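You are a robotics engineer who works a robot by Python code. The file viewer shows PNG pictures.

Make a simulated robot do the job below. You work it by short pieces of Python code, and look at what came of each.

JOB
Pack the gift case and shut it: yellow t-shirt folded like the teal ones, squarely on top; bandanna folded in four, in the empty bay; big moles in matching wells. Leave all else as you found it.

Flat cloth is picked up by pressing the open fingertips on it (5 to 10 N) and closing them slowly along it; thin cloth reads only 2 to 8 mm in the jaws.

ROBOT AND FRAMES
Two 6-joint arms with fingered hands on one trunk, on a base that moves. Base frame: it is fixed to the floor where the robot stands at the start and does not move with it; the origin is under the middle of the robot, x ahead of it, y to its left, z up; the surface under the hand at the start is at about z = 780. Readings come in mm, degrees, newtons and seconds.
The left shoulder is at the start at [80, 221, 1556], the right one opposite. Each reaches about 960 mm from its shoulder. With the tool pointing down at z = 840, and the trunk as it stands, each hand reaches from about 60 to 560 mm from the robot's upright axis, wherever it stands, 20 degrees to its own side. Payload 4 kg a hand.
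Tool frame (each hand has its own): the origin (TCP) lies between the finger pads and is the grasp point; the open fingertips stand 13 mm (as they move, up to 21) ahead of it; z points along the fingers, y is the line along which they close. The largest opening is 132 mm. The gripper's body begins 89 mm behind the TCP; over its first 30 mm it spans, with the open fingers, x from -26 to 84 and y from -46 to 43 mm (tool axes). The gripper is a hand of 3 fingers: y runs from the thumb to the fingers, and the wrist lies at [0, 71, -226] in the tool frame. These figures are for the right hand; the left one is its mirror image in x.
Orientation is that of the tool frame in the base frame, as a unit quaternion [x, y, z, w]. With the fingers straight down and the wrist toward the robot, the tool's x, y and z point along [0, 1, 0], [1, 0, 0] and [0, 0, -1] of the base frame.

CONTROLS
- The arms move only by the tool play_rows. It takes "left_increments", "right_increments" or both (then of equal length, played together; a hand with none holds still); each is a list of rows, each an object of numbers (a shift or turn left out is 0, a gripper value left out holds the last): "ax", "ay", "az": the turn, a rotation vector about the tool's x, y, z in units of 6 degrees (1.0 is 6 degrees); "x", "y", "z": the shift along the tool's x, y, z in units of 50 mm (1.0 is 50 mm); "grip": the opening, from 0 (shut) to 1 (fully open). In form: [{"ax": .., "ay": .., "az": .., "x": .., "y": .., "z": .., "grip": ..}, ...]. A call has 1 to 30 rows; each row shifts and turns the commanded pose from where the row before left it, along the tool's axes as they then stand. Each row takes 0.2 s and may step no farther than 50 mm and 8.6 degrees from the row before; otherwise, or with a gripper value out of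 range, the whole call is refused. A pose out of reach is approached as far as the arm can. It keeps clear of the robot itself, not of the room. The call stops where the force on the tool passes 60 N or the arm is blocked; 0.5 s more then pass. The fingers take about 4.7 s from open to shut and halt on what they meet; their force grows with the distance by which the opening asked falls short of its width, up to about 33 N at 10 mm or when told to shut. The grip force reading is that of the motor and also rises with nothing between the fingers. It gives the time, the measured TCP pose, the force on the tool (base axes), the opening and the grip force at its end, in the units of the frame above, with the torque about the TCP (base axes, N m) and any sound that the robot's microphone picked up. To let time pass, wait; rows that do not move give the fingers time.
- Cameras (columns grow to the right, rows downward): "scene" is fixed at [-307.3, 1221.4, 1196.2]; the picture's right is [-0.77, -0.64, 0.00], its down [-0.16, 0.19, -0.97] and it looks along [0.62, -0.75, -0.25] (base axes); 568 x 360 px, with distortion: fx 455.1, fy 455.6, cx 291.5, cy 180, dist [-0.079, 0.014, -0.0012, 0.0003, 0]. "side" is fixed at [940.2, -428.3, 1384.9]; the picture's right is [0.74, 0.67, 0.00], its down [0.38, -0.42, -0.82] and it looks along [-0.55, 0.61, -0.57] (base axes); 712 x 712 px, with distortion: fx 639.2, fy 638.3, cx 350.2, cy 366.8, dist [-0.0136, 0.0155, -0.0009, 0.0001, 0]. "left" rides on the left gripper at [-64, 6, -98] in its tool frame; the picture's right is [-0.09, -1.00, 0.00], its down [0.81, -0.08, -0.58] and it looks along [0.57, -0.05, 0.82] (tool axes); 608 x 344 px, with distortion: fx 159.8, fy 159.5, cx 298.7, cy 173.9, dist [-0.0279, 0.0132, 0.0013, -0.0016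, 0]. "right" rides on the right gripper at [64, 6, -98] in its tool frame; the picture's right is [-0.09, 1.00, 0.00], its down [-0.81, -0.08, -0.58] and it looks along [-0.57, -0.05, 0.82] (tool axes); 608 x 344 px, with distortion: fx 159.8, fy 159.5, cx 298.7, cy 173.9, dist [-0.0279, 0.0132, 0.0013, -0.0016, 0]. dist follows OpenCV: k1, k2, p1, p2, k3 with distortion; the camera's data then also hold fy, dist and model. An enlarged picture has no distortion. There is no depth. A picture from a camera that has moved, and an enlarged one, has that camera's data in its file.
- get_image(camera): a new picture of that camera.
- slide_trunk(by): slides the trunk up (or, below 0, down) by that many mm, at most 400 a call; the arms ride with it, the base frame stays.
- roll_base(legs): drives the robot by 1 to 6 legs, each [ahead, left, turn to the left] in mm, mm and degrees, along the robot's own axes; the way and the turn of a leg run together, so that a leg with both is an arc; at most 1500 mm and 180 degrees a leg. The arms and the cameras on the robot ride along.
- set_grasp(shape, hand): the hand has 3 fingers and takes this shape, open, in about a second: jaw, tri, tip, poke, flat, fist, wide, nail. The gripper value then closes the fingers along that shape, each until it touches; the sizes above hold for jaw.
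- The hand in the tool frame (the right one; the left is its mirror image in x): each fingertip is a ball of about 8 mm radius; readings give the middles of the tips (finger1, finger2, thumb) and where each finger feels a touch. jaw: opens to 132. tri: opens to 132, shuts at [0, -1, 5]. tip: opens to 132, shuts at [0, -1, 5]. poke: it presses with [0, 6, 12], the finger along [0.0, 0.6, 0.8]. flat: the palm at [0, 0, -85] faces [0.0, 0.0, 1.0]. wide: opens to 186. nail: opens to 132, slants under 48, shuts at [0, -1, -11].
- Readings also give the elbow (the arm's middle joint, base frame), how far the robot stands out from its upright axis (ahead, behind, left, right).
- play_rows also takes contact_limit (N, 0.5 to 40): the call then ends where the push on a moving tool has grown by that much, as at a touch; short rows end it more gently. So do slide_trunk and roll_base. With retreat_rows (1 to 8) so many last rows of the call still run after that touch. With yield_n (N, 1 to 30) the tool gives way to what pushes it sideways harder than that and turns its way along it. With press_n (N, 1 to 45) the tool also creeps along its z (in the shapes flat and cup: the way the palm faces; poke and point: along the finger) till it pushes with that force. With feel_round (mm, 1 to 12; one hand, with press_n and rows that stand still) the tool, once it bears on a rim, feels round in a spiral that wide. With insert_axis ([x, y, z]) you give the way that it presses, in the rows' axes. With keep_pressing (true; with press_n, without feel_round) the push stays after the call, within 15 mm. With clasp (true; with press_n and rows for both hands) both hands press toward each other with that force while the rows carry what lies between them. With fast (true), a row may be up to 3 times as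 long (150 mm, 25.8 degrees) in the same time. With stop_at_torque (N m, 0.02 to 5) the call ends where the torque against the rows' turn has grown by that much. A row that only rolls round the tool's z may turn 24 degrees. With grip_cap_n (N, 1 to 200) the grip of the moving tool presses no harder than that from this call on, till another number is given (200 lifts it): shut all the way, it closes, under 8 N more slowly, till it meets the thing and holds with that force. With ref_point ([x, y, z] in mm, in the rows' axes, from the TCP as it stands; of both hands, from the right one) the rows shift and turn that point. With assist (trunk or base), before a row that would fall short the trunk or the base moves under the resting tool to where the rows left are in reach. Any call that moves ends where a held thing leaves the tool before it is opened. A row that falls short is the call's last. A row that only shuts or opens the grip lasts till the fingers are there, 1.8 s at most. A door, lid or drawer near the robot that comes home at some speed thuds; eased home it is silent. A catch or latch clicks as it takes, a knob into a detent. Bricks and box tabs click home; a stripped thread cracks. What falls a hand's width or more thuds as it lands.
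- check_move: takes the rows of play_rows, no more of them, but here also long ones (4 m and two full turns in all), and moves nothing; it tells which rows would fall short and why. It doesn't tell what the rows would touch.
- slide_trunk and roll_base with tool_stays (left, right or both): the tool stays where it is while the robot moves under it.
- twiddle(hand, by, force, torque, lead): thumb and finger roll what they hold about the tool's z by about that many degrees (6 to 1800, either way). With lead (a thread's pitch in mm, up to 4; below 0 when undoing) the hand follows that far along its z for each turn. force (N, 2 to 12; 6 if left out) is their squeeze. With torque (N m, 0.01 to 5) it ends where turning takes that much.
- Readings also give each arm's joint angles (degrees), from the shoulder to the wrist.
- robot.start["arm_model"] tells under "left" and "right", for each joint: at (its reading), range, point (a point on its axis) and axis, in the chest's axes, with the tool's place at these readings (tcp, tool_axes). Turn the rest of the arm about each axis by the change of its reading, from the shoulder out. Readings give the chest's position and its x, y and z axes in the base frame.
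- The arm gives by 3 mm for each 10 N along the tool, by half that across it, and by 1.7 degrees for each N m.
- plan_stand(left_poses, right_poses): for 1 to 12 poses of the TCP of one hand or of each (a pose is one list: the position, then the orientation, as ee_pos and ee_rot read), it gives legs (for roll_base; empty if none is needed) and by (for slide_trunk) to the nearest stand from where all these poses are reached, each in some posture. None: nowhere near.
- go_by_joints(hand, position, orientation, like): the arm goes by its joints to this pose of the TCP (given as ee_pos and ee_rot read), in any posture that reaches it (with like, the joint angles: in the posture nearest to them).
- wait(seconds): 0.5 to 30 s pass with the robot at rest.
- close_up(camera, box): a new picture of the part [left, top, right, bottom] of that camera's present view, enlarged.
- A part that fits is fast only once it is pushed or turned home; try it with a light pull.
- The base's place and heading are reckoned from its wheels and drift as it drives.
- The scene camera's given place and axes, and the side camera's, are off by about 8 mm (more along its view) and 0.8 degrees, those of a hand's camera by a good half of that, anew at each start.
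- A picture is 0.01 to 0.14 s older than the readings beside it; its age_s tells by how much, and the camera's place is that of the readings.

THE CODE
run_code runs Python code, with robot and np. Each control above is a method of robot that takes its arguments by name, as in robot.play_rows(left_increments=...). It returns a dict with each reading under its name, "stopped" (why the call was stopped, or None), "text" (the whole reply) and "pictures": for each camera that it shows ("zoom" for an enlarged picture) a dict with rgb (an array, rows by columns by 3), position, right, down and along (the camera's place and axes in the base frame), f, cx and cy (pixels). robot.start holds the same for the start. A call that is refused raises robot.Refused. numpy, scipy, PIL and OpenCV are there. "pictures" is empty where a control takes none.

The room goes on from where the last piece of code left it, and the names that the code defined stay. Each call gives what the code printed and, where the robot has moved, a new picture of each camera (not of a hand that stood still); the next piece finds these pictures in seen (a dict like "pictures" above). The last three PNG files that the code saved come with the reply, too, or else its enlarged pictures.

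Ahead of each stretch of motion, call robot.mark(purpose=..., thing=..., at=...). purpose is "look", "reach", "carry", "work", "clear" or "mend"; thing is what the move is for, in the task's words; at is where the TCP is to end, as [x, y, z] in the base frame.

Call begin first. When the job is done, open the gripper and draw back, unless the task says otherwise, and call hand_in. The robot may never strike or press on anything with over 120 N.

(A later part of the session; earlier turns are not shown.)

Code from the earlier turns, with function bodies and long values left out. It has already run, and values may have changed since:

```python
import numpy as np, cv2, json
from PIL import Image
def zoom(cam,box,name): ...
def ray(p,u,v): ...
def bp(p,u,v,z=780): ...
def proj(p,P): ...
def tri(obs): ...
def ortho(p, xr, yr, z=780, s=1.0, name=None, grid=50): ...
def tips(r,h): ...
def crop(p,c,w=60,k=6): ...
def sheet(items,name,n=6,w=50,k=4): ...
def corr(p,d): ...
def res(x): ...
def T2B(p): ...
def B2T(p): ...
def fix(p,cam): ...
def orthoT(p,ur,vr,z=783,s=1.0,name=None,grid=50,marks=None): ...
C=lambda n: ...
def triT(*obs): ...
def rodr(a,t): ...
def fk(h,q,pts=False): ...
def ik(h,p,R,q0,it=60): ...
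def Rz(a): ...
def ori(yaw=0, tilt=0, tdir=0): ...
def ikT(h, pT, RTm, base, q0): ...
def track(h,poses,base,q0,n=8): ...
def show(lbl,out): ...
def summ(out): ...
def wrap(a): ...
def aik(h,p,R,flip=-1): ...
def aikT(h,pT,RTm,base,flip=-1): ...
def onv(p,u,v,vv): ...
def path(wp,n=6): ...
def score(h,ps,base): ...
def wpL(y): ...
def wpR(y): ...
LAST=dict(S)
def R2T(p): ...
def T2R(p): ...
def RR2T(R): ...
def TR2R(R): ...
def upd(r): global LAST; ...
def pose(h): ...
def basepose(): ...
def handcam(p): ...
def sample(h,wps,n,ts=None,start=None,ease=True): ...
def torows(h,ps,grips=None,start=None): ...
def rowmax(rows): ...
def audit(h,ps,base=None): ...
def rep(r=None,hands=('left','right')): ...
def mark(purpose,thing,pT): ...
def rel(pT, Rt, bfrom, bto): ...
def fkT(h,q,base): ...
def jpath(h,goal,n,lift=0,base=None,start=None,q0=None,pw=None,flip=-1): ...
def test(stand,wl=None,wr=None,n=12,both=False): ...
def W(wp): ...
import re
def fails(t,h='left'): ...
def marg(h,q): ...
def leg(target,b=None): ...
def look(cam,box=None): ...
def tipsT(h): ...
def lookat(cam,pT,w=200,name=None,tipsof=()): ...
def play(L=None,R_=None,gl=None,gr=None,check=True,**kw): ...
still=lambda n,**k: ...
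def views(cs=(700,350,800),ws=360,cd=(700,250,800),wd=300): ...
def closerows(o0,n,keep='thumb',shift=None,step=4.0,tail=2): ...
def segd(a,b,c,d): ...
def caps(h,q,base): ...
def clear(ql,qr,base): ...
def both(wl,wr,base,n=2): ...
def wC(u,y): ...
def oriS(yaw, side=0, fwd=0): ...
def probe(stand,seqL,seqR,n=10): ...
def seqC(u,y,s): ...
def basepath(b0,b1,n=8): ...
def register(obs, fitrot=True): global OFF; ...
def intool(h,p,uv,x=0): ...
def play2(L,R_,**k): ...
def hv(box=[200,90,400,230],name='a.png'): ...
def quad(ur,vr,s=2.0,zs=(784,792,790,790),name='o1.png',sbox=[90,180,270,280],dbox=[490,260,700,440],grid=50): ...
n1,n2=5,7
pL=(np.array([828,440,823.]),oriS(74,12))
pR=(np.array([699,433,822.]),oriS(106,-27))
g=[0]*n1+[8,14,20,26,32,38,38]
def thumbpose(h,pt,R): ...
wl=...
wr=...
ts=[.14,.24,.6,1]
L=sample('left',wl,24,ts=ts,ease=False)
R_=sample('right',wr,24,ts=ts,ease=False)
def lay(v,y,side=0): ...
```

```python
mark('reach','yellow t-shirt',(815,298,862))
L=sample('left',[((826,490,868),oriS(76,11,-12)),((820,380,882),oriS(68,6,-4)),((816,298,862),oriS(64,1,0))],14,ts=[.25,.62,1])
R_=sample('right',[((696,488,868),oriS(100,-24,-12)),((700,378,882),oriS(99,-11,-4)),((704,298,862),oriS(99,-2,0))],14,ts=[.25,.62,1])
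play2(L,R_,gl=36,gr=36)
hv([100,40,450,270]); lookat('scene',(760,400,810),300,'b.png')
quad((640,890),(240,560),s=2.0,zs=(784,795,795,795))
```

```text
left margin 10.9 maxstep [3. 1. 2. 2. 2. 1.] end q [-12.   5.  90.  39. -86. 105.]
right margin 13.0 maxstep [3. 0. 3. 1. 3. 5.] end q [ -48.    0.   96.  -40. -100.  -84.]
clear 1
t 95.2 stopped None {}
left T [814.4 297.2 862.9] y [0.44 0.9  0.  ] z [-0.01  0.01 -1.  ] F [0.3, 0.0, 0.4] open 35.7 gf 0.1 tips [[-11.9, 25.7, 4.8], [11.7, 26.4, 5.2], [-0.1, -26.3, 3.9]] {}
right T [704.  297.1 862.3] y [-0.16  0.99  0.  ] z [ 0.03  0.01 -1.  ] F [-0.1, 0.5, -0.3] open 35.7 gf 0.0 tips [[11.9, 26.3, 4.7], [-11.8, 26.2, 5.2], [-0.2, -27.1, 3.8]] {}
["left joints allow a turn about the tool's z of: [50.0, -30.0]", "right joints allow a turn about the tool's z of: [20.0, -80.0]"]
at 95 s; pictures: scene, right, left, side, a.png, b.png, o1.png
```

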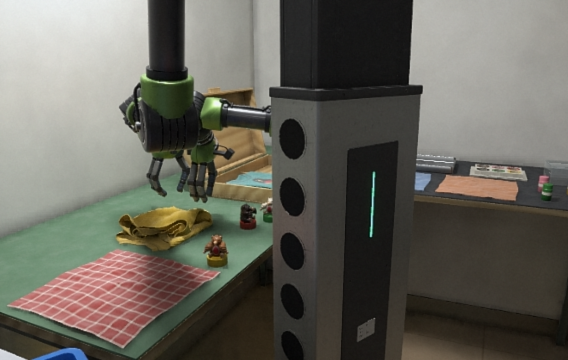

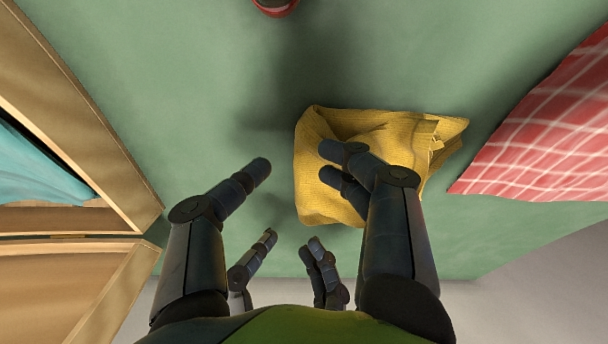

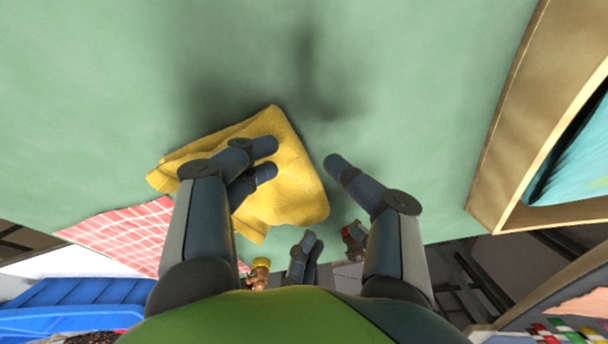

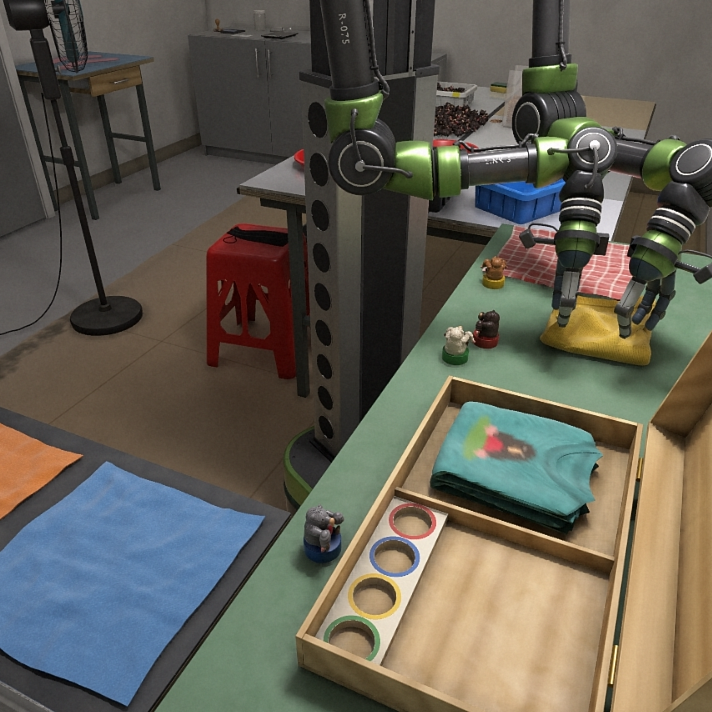

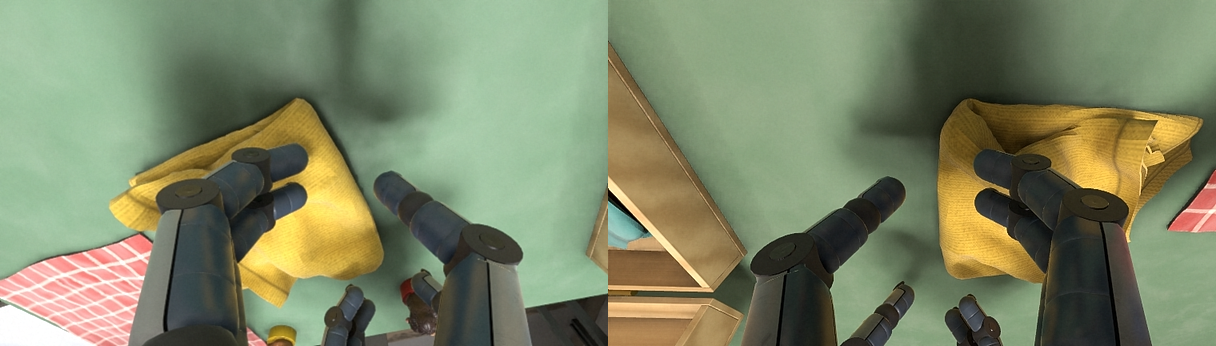

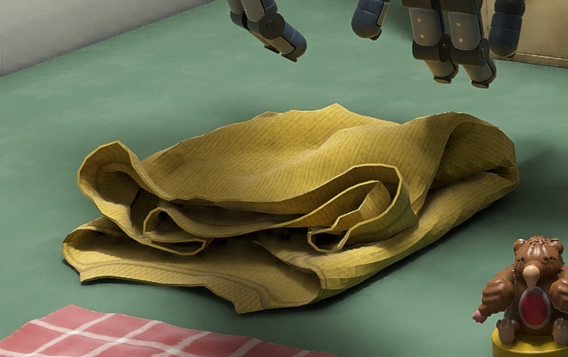

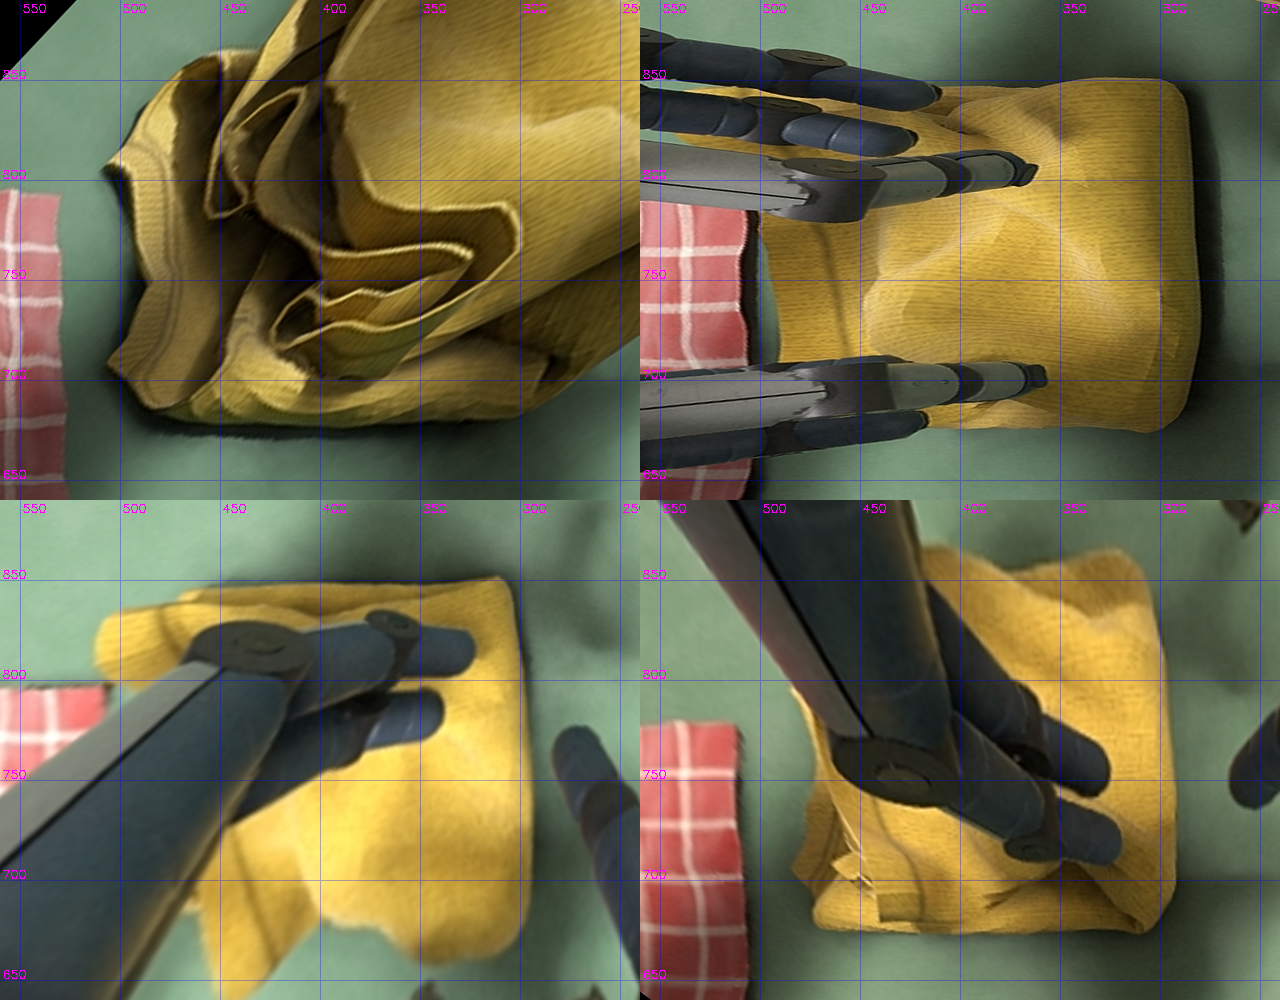

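```python
mark('reach','yellow t-shirt',(812,325,803))
L=sample('left',[((813,295,830),oriS(64)),((812,311,815),oriS(64)),((812,324,808),oriS(64))],12,ts=[.4,.72,1])
R_=sample('right',[((705,287,832),oriS(99)),((706,303,816),oriS(99)),((706,317,808),oriS(99))],12,ts=[.4,.72,1])
play2(L,R_)
mark('work','yellow t-shirt',(812,325,801))
r=robot.play_rows(left_increments=still(6),right_increments=still(6),press_n=8); rep(r)
hv([170,60,430,260]); lookat('scene',(760,380,810),300,'b.png'); lookat('side',(760,350,810),260,'c.png');
```

```text
left margin 26.6 maxstep [1. 1. 1. 0. 1. 1.] end q [-10.   3.  84.  40. -80.  97.]
right margin 15.4 maxstep [1. 0. 1. 0. 1. 1.] end q [-50.   3.  84. -39. -96. -78.]
clear -6
t 98.2 stopped None {}
left T [812.5 323.9 808.3] y [ 0.44  0.9  -0.01] z [-0.   -0.01 -1.  ] F [0.2, -0.8, 0.4] open 35.7 gf 0.1 tips [[-11.9, 25.7, 4.8], [11.7, 26.4, 5.2], [-0.1, -26.3, 3.9]] {}
right T [706.  316.9 807.4] y [-0.16  0.99 -0.  ] z [-0. -0. -1.] F [-0.1, -0.6, 0.8] open 35.7 gf 0.0 tips [[11.9, 26.3, 4.7], [-11.8, 26.2, 5.2], [-0.2, -27.1, 3.8]] {}
["left joints allow a turn about the tool's z of: [50.0, -20.0]", "right joints allow a turn about the tool's z of: [10.0, -90.0]"]
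t 100.1 stopped None {}
left T [812.6 323.  802.1] y [0.43 0.9  0.  ] z [ 0.01 -0.   -1.  ] F [0.0, 0.1, 7.3] open 36.0 gf 0.1 tips [[-11.4, 25.7, 5.2], [11.7, 26.4, 5.2], [-0.1, -26.3, 3.9]] {}
right T [706.2 316.9 801.2] y [-0.16  0.99  0.  ] z [ 0.  0. -1.] F [-1.7, -0.4, 7.6] open 36.0 gf 0.1 tips [[11.9, 26.3, 4.7], [-11.8, 26.2, 5.2], [-0.2, -27.1, 3.8]] {}
at 100 s; pictures: scene, right, left, side, a.png, b.png, c.png
```

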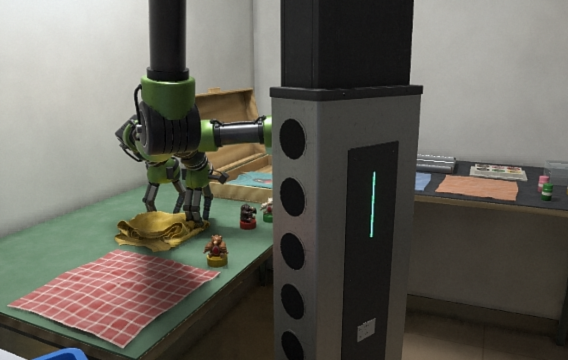

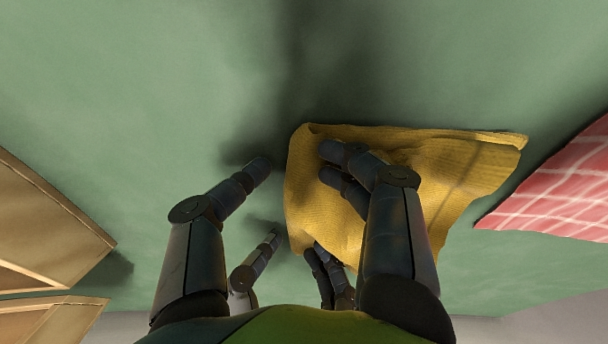

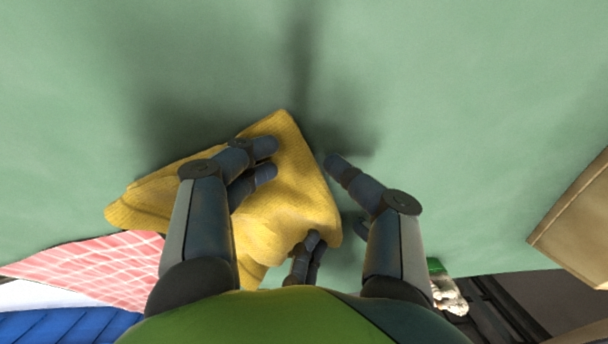

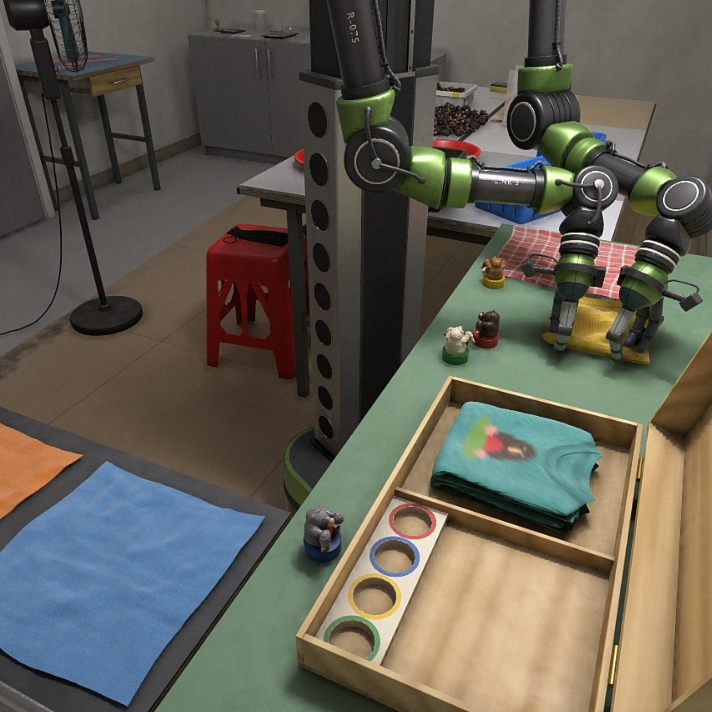

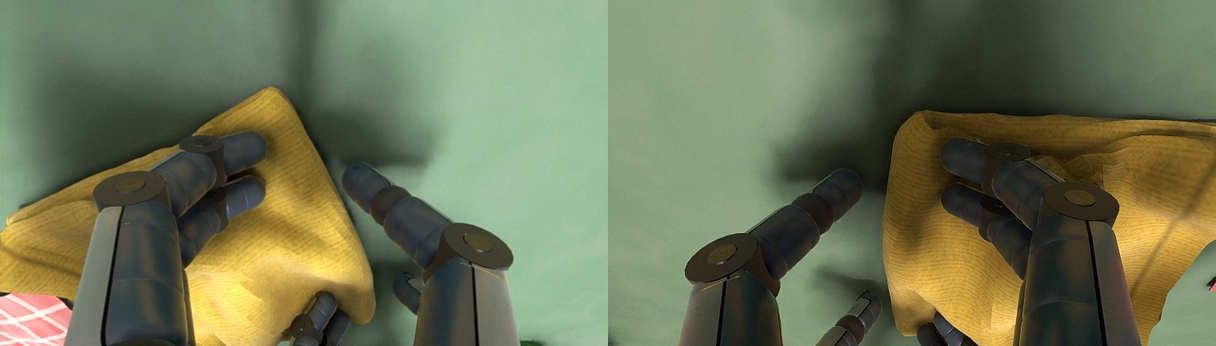

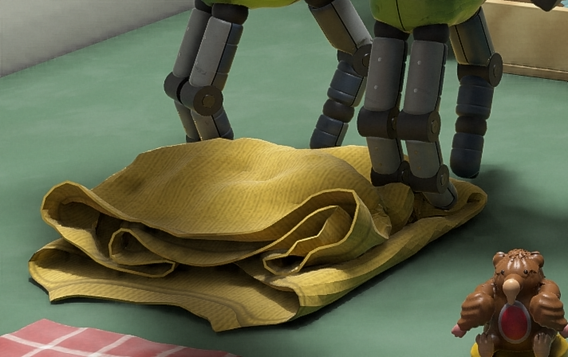

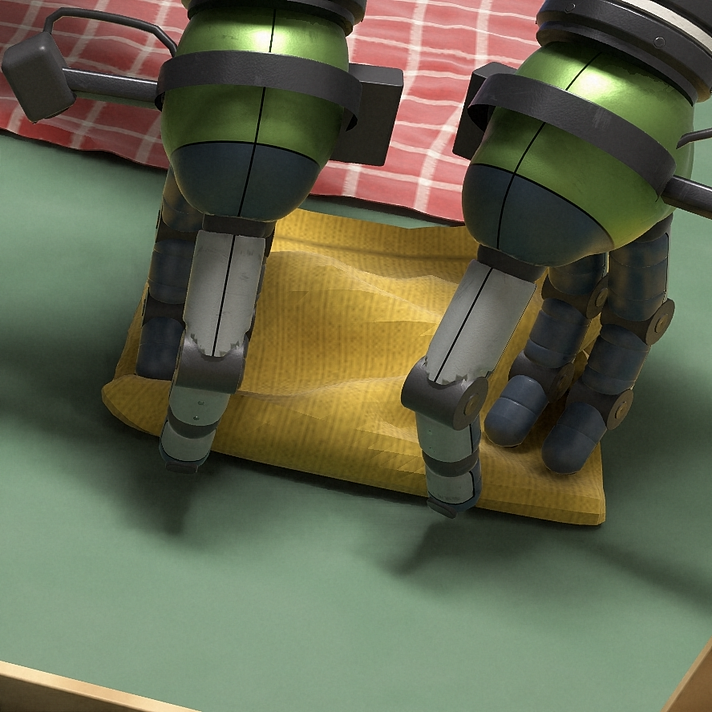

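```python
mark('work','yellow t-shirt',(818,338,797))
def dip(n,deg,c=(0,26,5)):
    c=np.array(c,float); Q=rodr([1,0,0],np.radians(deg/n)); d=(c-Q@c)/50
    return [dict(y=float(d[1]),z=float(d[2]),ax=deg/n/6) for _ in range(n)]
rows=dip(3,-8)+closerows(36,9,'fingers',16)
r=robot.play_rows(left_increments=rows,right_increments=rows,press_n=8); rep(r)
hv([170,60,430,260]); lookat('scene',(760,380,810),300,'b.png'); lookat('side',(760,350,810),260,'c.png');
```

```text
t 103.3 stopped None {}
left T [818.8 336.7 797.7] y [0.43 0.89 0.13] z [ 0.06  0.12 -0.99] F [-1.7, -3.4, 7.5] open 8.0 gf 33.0 tips [[-12.7, 3.6, 1.0], [12.2, 6.6, 3.0], [1.3, -1.5, -1.2]] {}
right T [704.6 331.6 797.8] y [-0.15  0.98  0.14] z [-0.02  0.14 -0.99] F [1.4, -1.9, 7.9] open 15.7 gf 33.8 tips [[12.0, 9.1, 1.8], [-11.2, 10.5, 2.3], [-0.3, -7.5, -0.7]] {}
at 104 s; pictures: scene, right, left, side, a.png, b.png, c.png
```

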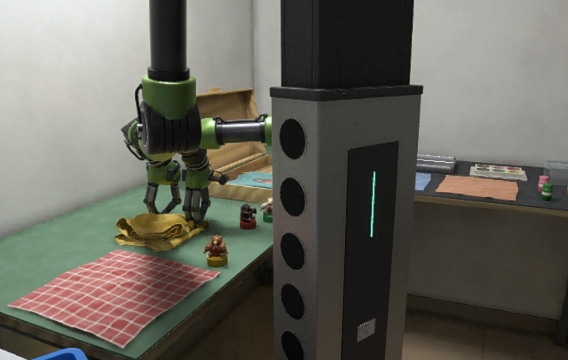

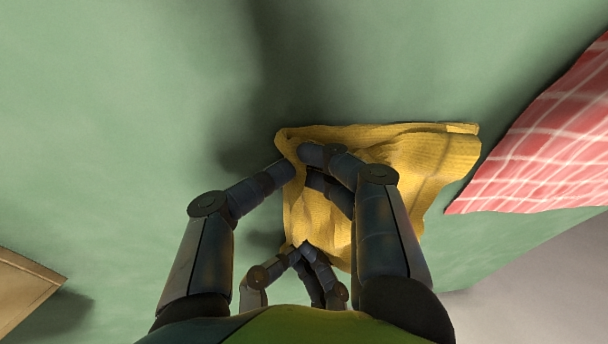

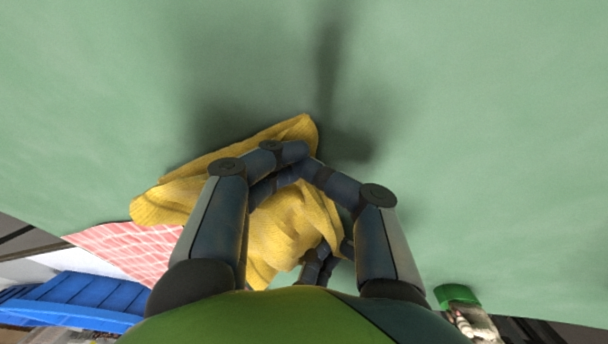

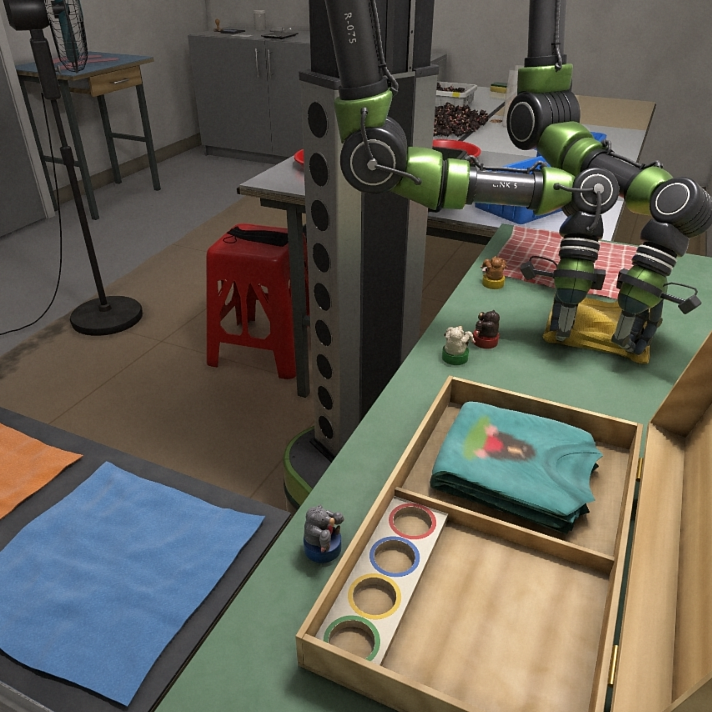

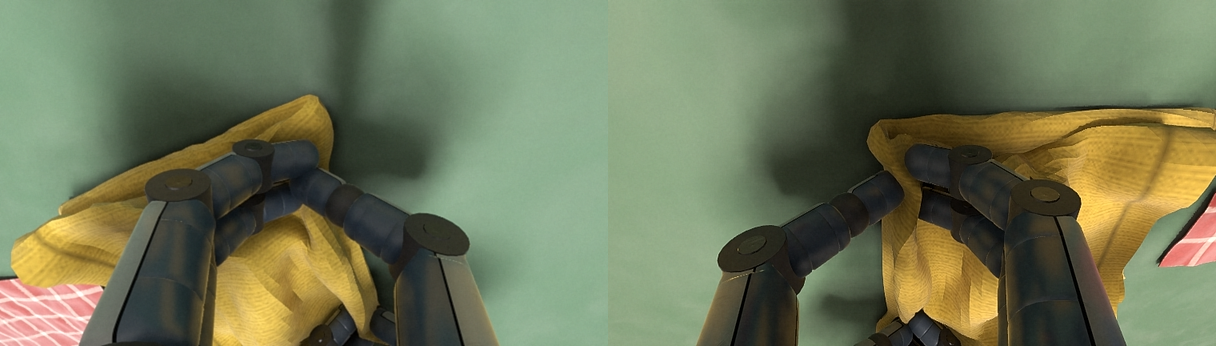

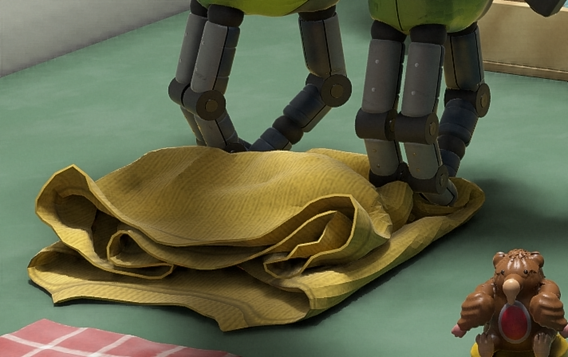

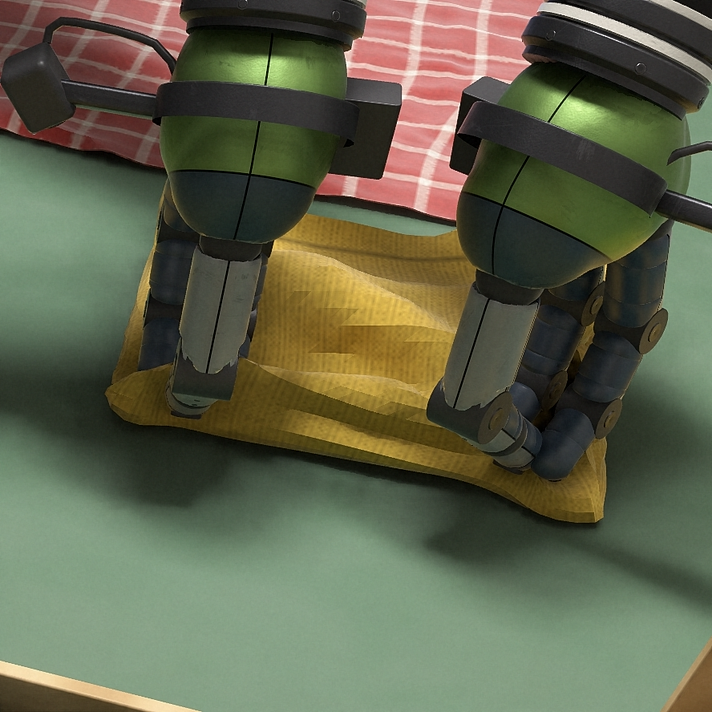

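```python
q=look('left',[255,125,355,205]); q2=look('right',[255,125,355,205]); Image.fromarray(np.hstack([q['rgb'],q2['rgb']])).save('a.png')
lookat('side',(820,335,795),110,'c.png'); q=look('right',[260,215,350,290]); Image.fromarray(q['rgb']).save('b.png')
```

```text
at 104 s; pictures: a.png, c.png, b.png
```

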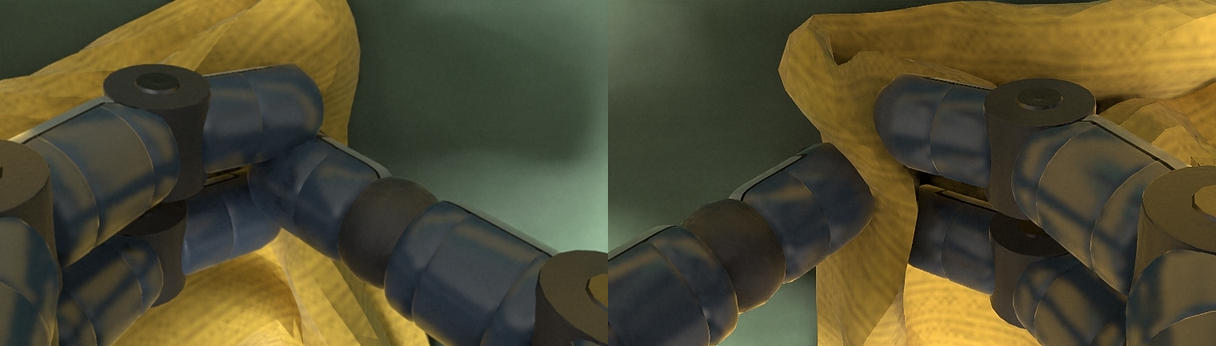

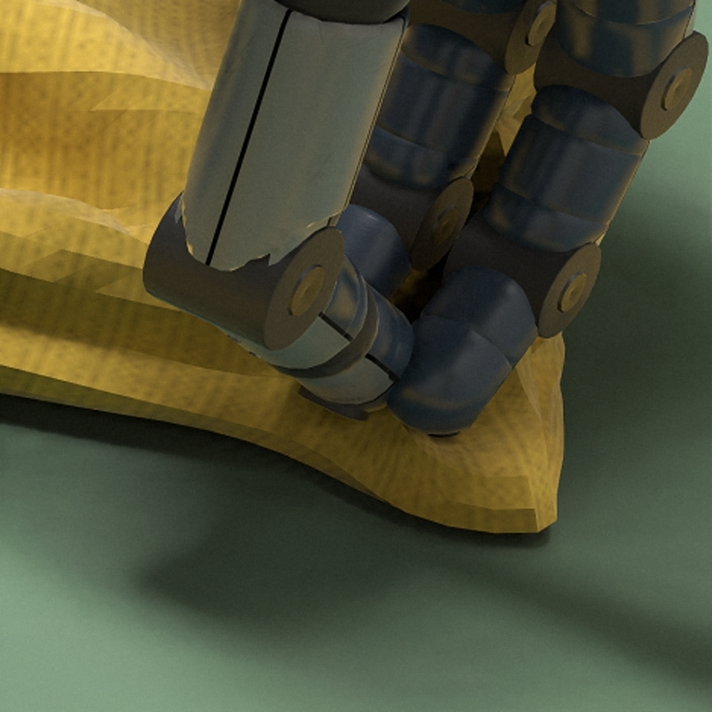

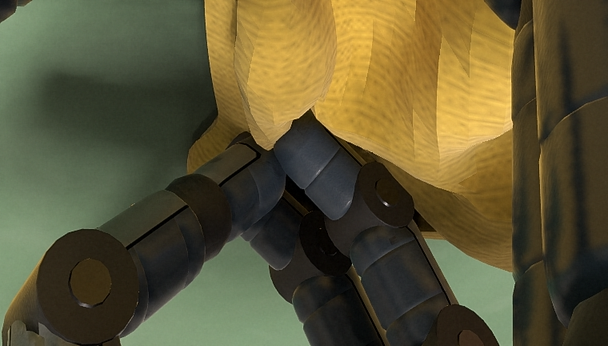

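```python
mark('mend','yellow t-shirt',(816,330,802))
L=sample('left',[((818,334,813),oriS(65,0,-8)),((816,329,819),oriS(67,0,-9)),((816,330,806),oriS(67,0,-9))],12,ts=[.25,.7,1],ease=False)
play(L,None,gl=[8,14,20,26,32,38,44,46,46,46,46,46])
r=robot.play_rows(left_increments=still(6),press_n=9); rep(r)
q=look('left',[200,90,400,230]); q2=look('right',[240,200,380,300]); Image.fromarray(np.hstack([q['rgb'],q2['rgb']])).save('a.png')
lookat('side',(800,335,795),170,'c.png');
```

```text
t 106.5 stopped None {}
left T [816.5 331.3 802.8] y [0.39 0.91 0.16] z [ 0.06  0.15 -0.99] F [-0.3, -0.3, 1.0] open 45.1 gf 0.0 tips [[-12.1, 31.8, 5.6], [11.3, 30.7, 5.7], [0.0, -32.0, 5.2]] {}
["left joints allow a turn about the tool's z of: [40.0, 0.0]"]
t 108.0 stopped None {}
left T [816.4 331.1 799.1] y [0.39 0.91 0.16] z [ 0.06  0.15 -0.99] F [-2.4, -0.6, 8.9] open 45.8 gf 0.1 tips [[-12.1, 31.8, 5.6], [11.3, 30.7, 5.7], [0.4, -32.1, 4.0]] {'left_touch': [None, None, [-1.0, -34.1, 13.6]]}
right T [704.3 331.9 797.7] y [-0.15  0.98  0.14] z [-0.02  0.14 -0.99] F [0.6, -1.9, 8.1] open 15.7 gf 32.7 tips [[12.0, 9.1, 1.8], [-11.2, 10.5, 2.3], [-0.3, -7.5, -0.7]] {}
at 109 s; pictures: scene, left, side, a.png, c.png
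```

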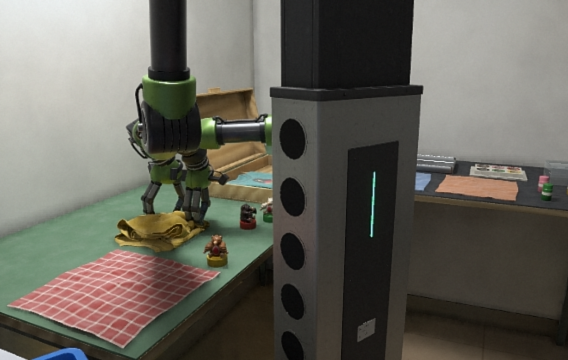

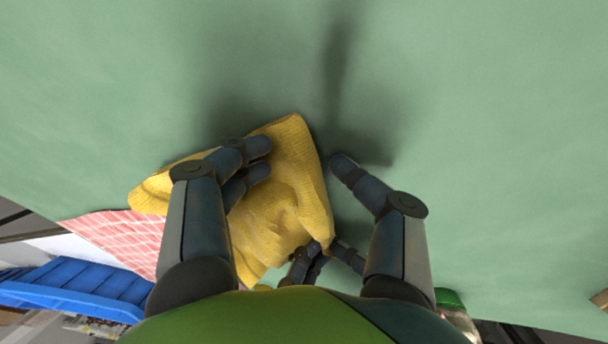

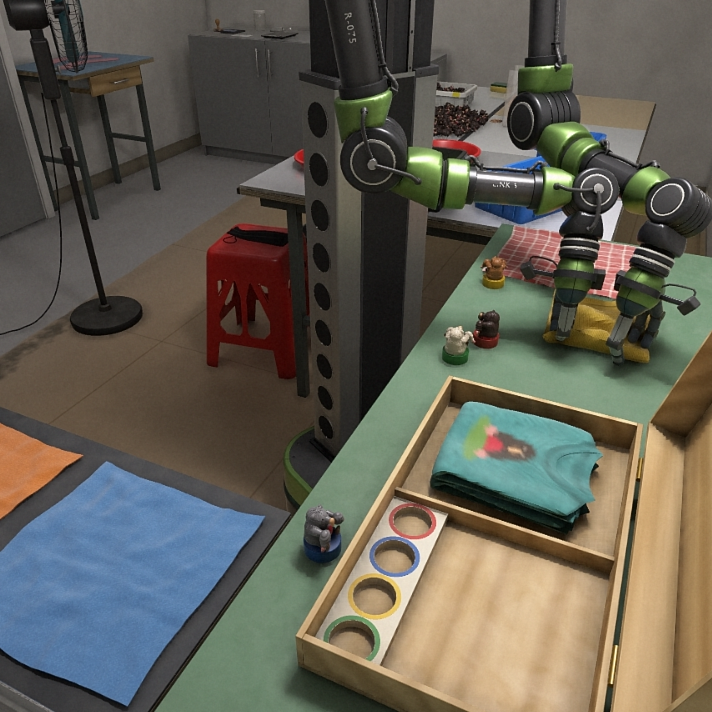

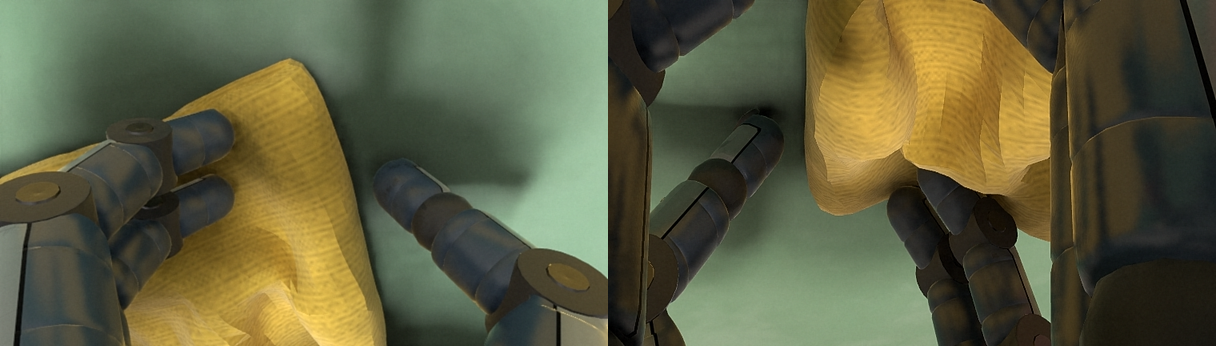

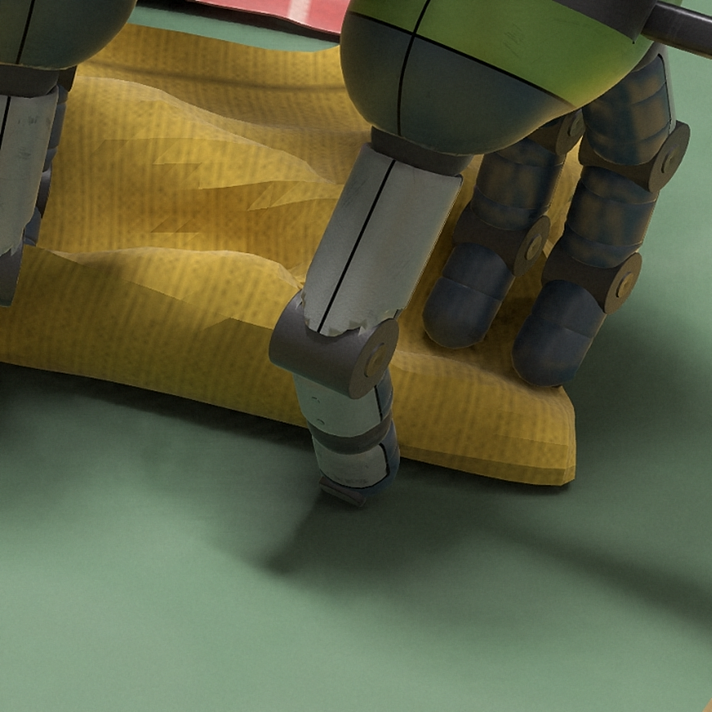

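```python
mark('mend','yellow t-shirt',(823,348,796))
rows=closerows(46,12,'fingers',19)
for i in range(2,8): rows[i]['ax']=-0.9/6
r=robot.play_rows(left_increments=rows,press_n=9); rep(r)
q=look('left',[230,110,380,220]); q2=look('right',[240,200,380,300]); Image.fromarray(np.hstack([q['rgb'],q2['rgb']])).save('a.png')
lookat('side',(800,335,795),170,'c.png');
```

```text
t 110.3 stopped None {}
left T [820.7 339.6 797.4] y [0.38 0.9  0.2 ] z [ 0.08  0.19 -0.98] F [-0.7, -0.3, 8.2] open 25.9 gf 0.0 tips [[-12.3, 20.6, 5.3], [11.9, 20.1, 4.9], [0.8, -19.9, 2.8]] {'left_touch': [None, None, [-0.1, -20.8, 14.0]]}
right T [704.4 332.  797.7] y [-0.15  0.98  0.14] z [-0.02  0.14 -0.99] F [0.5, -2.1, 8.0] open 15.7 gf 33.2 tips [[12.0, 9.1, 1.8], [-11.2, 10.5, 2.3], [-0.3, -7.5, -0.7]] {}
at 110 s; pictures: scene, left, side, a.png, c.png
```

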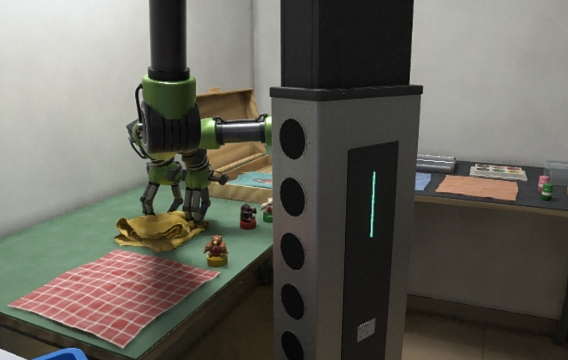

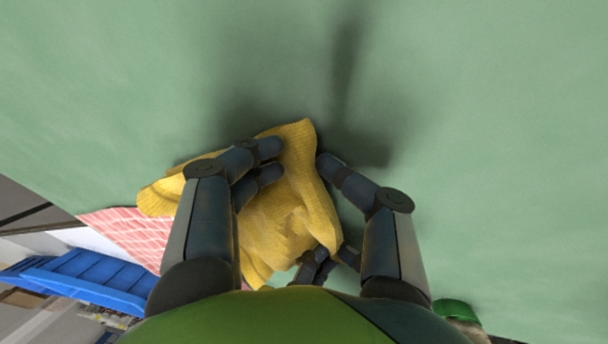

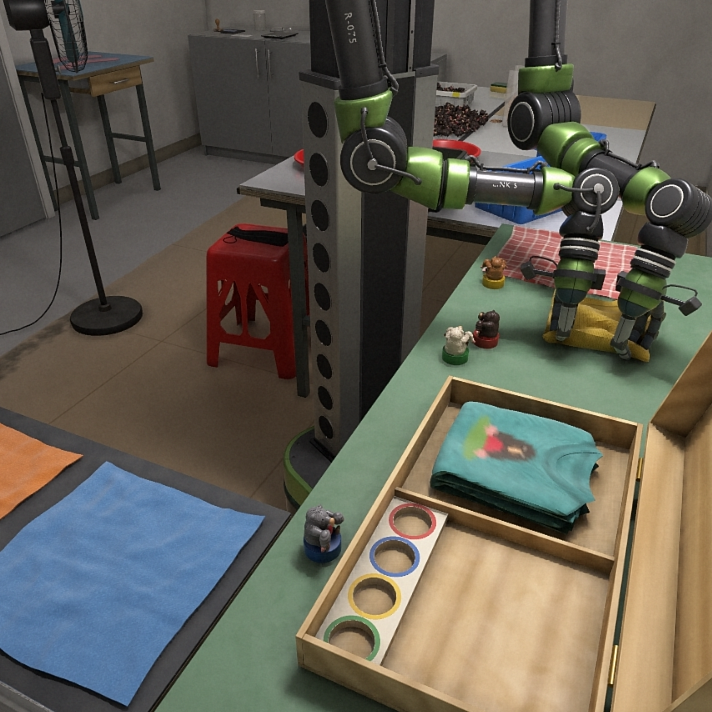

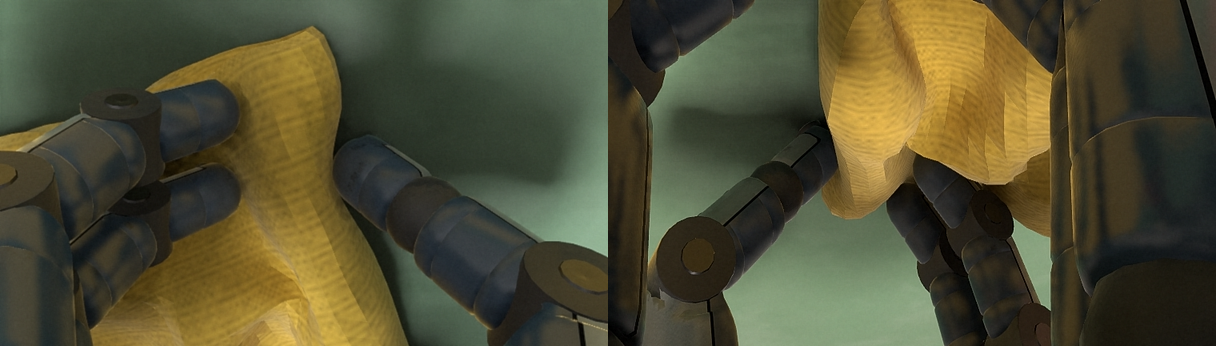

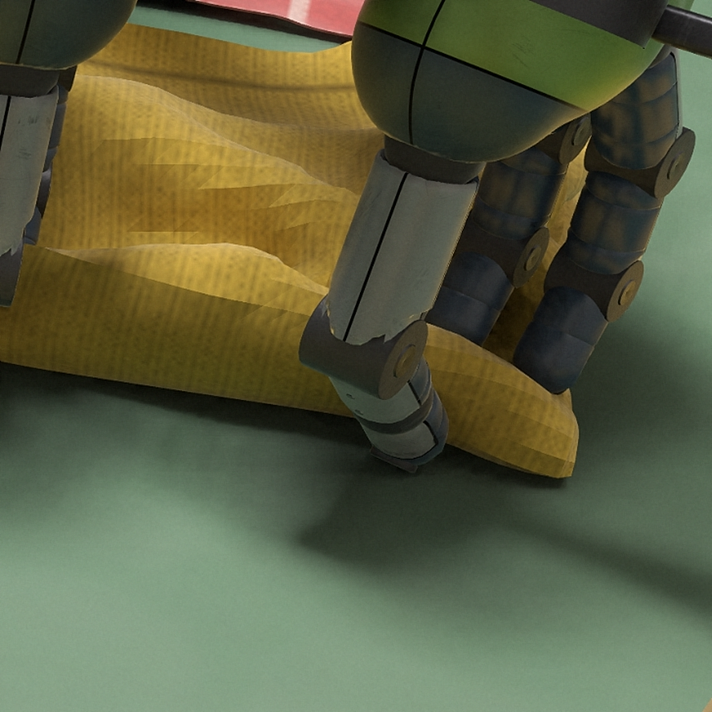

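```python
print([l for l in r['text'].split('\n') if not re.match(r'^(left_|right_|chest)',l)])
b=basepose(); print(clear(np.array(LAST['left_joint angles']),np.array(LAST['right_joint angles']),b))
rows=closerows(26,7,'fingers',8)
print(robot.check_move(left_increments=rows)['text'])
rows=closerows(26,7,'fingers',8)
for i in range(3): rows[i]['x']=-1/50; rows[i]['ay']=0.8/6
print(robot.check_move(left_increments=rows)['text'])
```

```text
['t: 110.3', "left hand out of reach, approached as far as the arm can: row 5 (row 5: the arm would meet the robot's body; short by 1.0 mm and 1.0 degrees)", "left joints allow a turn about the tool's z of: [40.0, 0.0]", 'trunk travel left (down, up): [-713.0, 127.0]', 'robot x, y, heading: [212.6, 553.9, -10.8]', 'stands out: [560.0, 290.0, 310.0, 320.0]']
-16.37349758892759
every row is in reach
left fingertips at the last pose, as now bent (base frame): [[710.0, 594.0, 795.0], [686.0, 596.0, 795.0], [693.0, 554.0, 789.0]]
every row is in reach
left fingertips at the last pose, as now bent (base frame): [[713.0, 594.0, 795.0], [689.0, 595.0, 796.0], [696.0, 554.0, 789.0]]
at 110 s; pictures: scene, side
```

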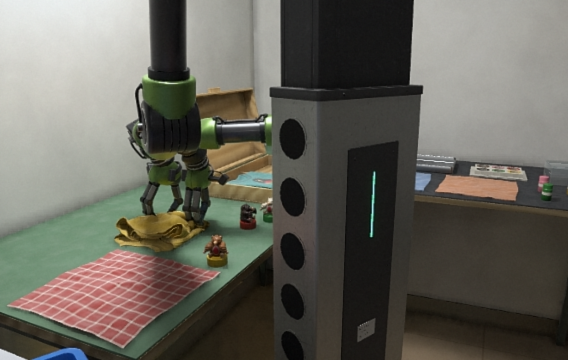

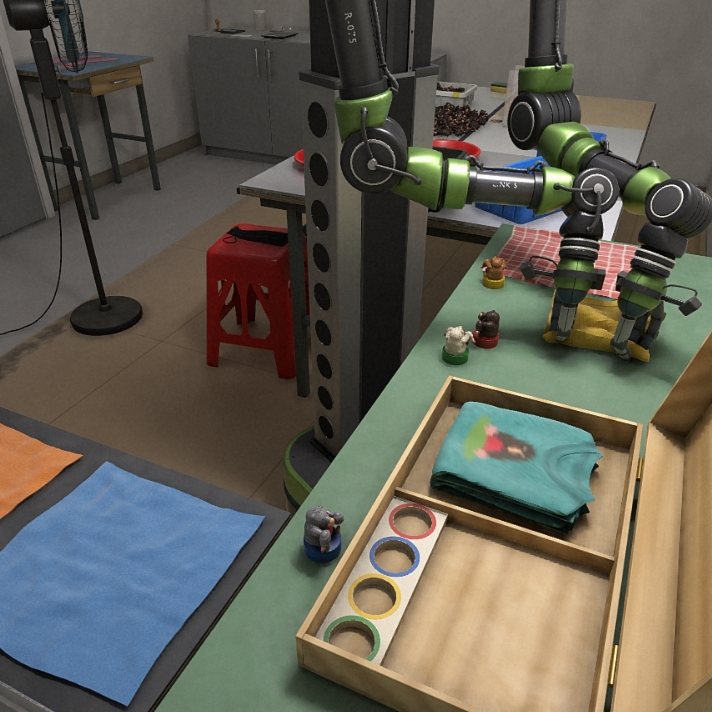

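```python
rows=closerows(26,7,'fingers',6)
r=robot.play_rows(left_increments=rows,press_n=9); rep(r); print([l for l in r['text'].split('\n') if 'reach' in l])
q=look('left',[230,110,380,220]); q2=look('right',[240,200,380,300]); Image.fromarray(np.hstack([q['rgb'],q2['rgb']])).save('a.png')
lookat('side',(770,335,795),220,'c.png');
```

```text
t 112.9 stopped None {}
left T [822.3 344.3 796.3] y [0.38 0.9  0.2 ] z [ 0.08  0.19 -0.98] F [-1.3, -2.7, 7.5] open 16.8 gf 33.1 tips [[-11.8, 11.3, 2.9], [11.3, 10.4, 3.3], [0.9, -9.1, 0.9]] {}
right T [704.4 331.8 797.7] y [-0.15  0.98  0.14] z [-0.02  0.14 -0.99] F [0.9, -1.1, 7.9] open 15.7 gf 33.2 tips [[12.0, 9.1, 1.8], [-11.2, 10.5, 2.3], [-0.3, -7.5, -0.7]] {}
[]
at 113 s; pictures: scene, left, side, a.png, c.png
```

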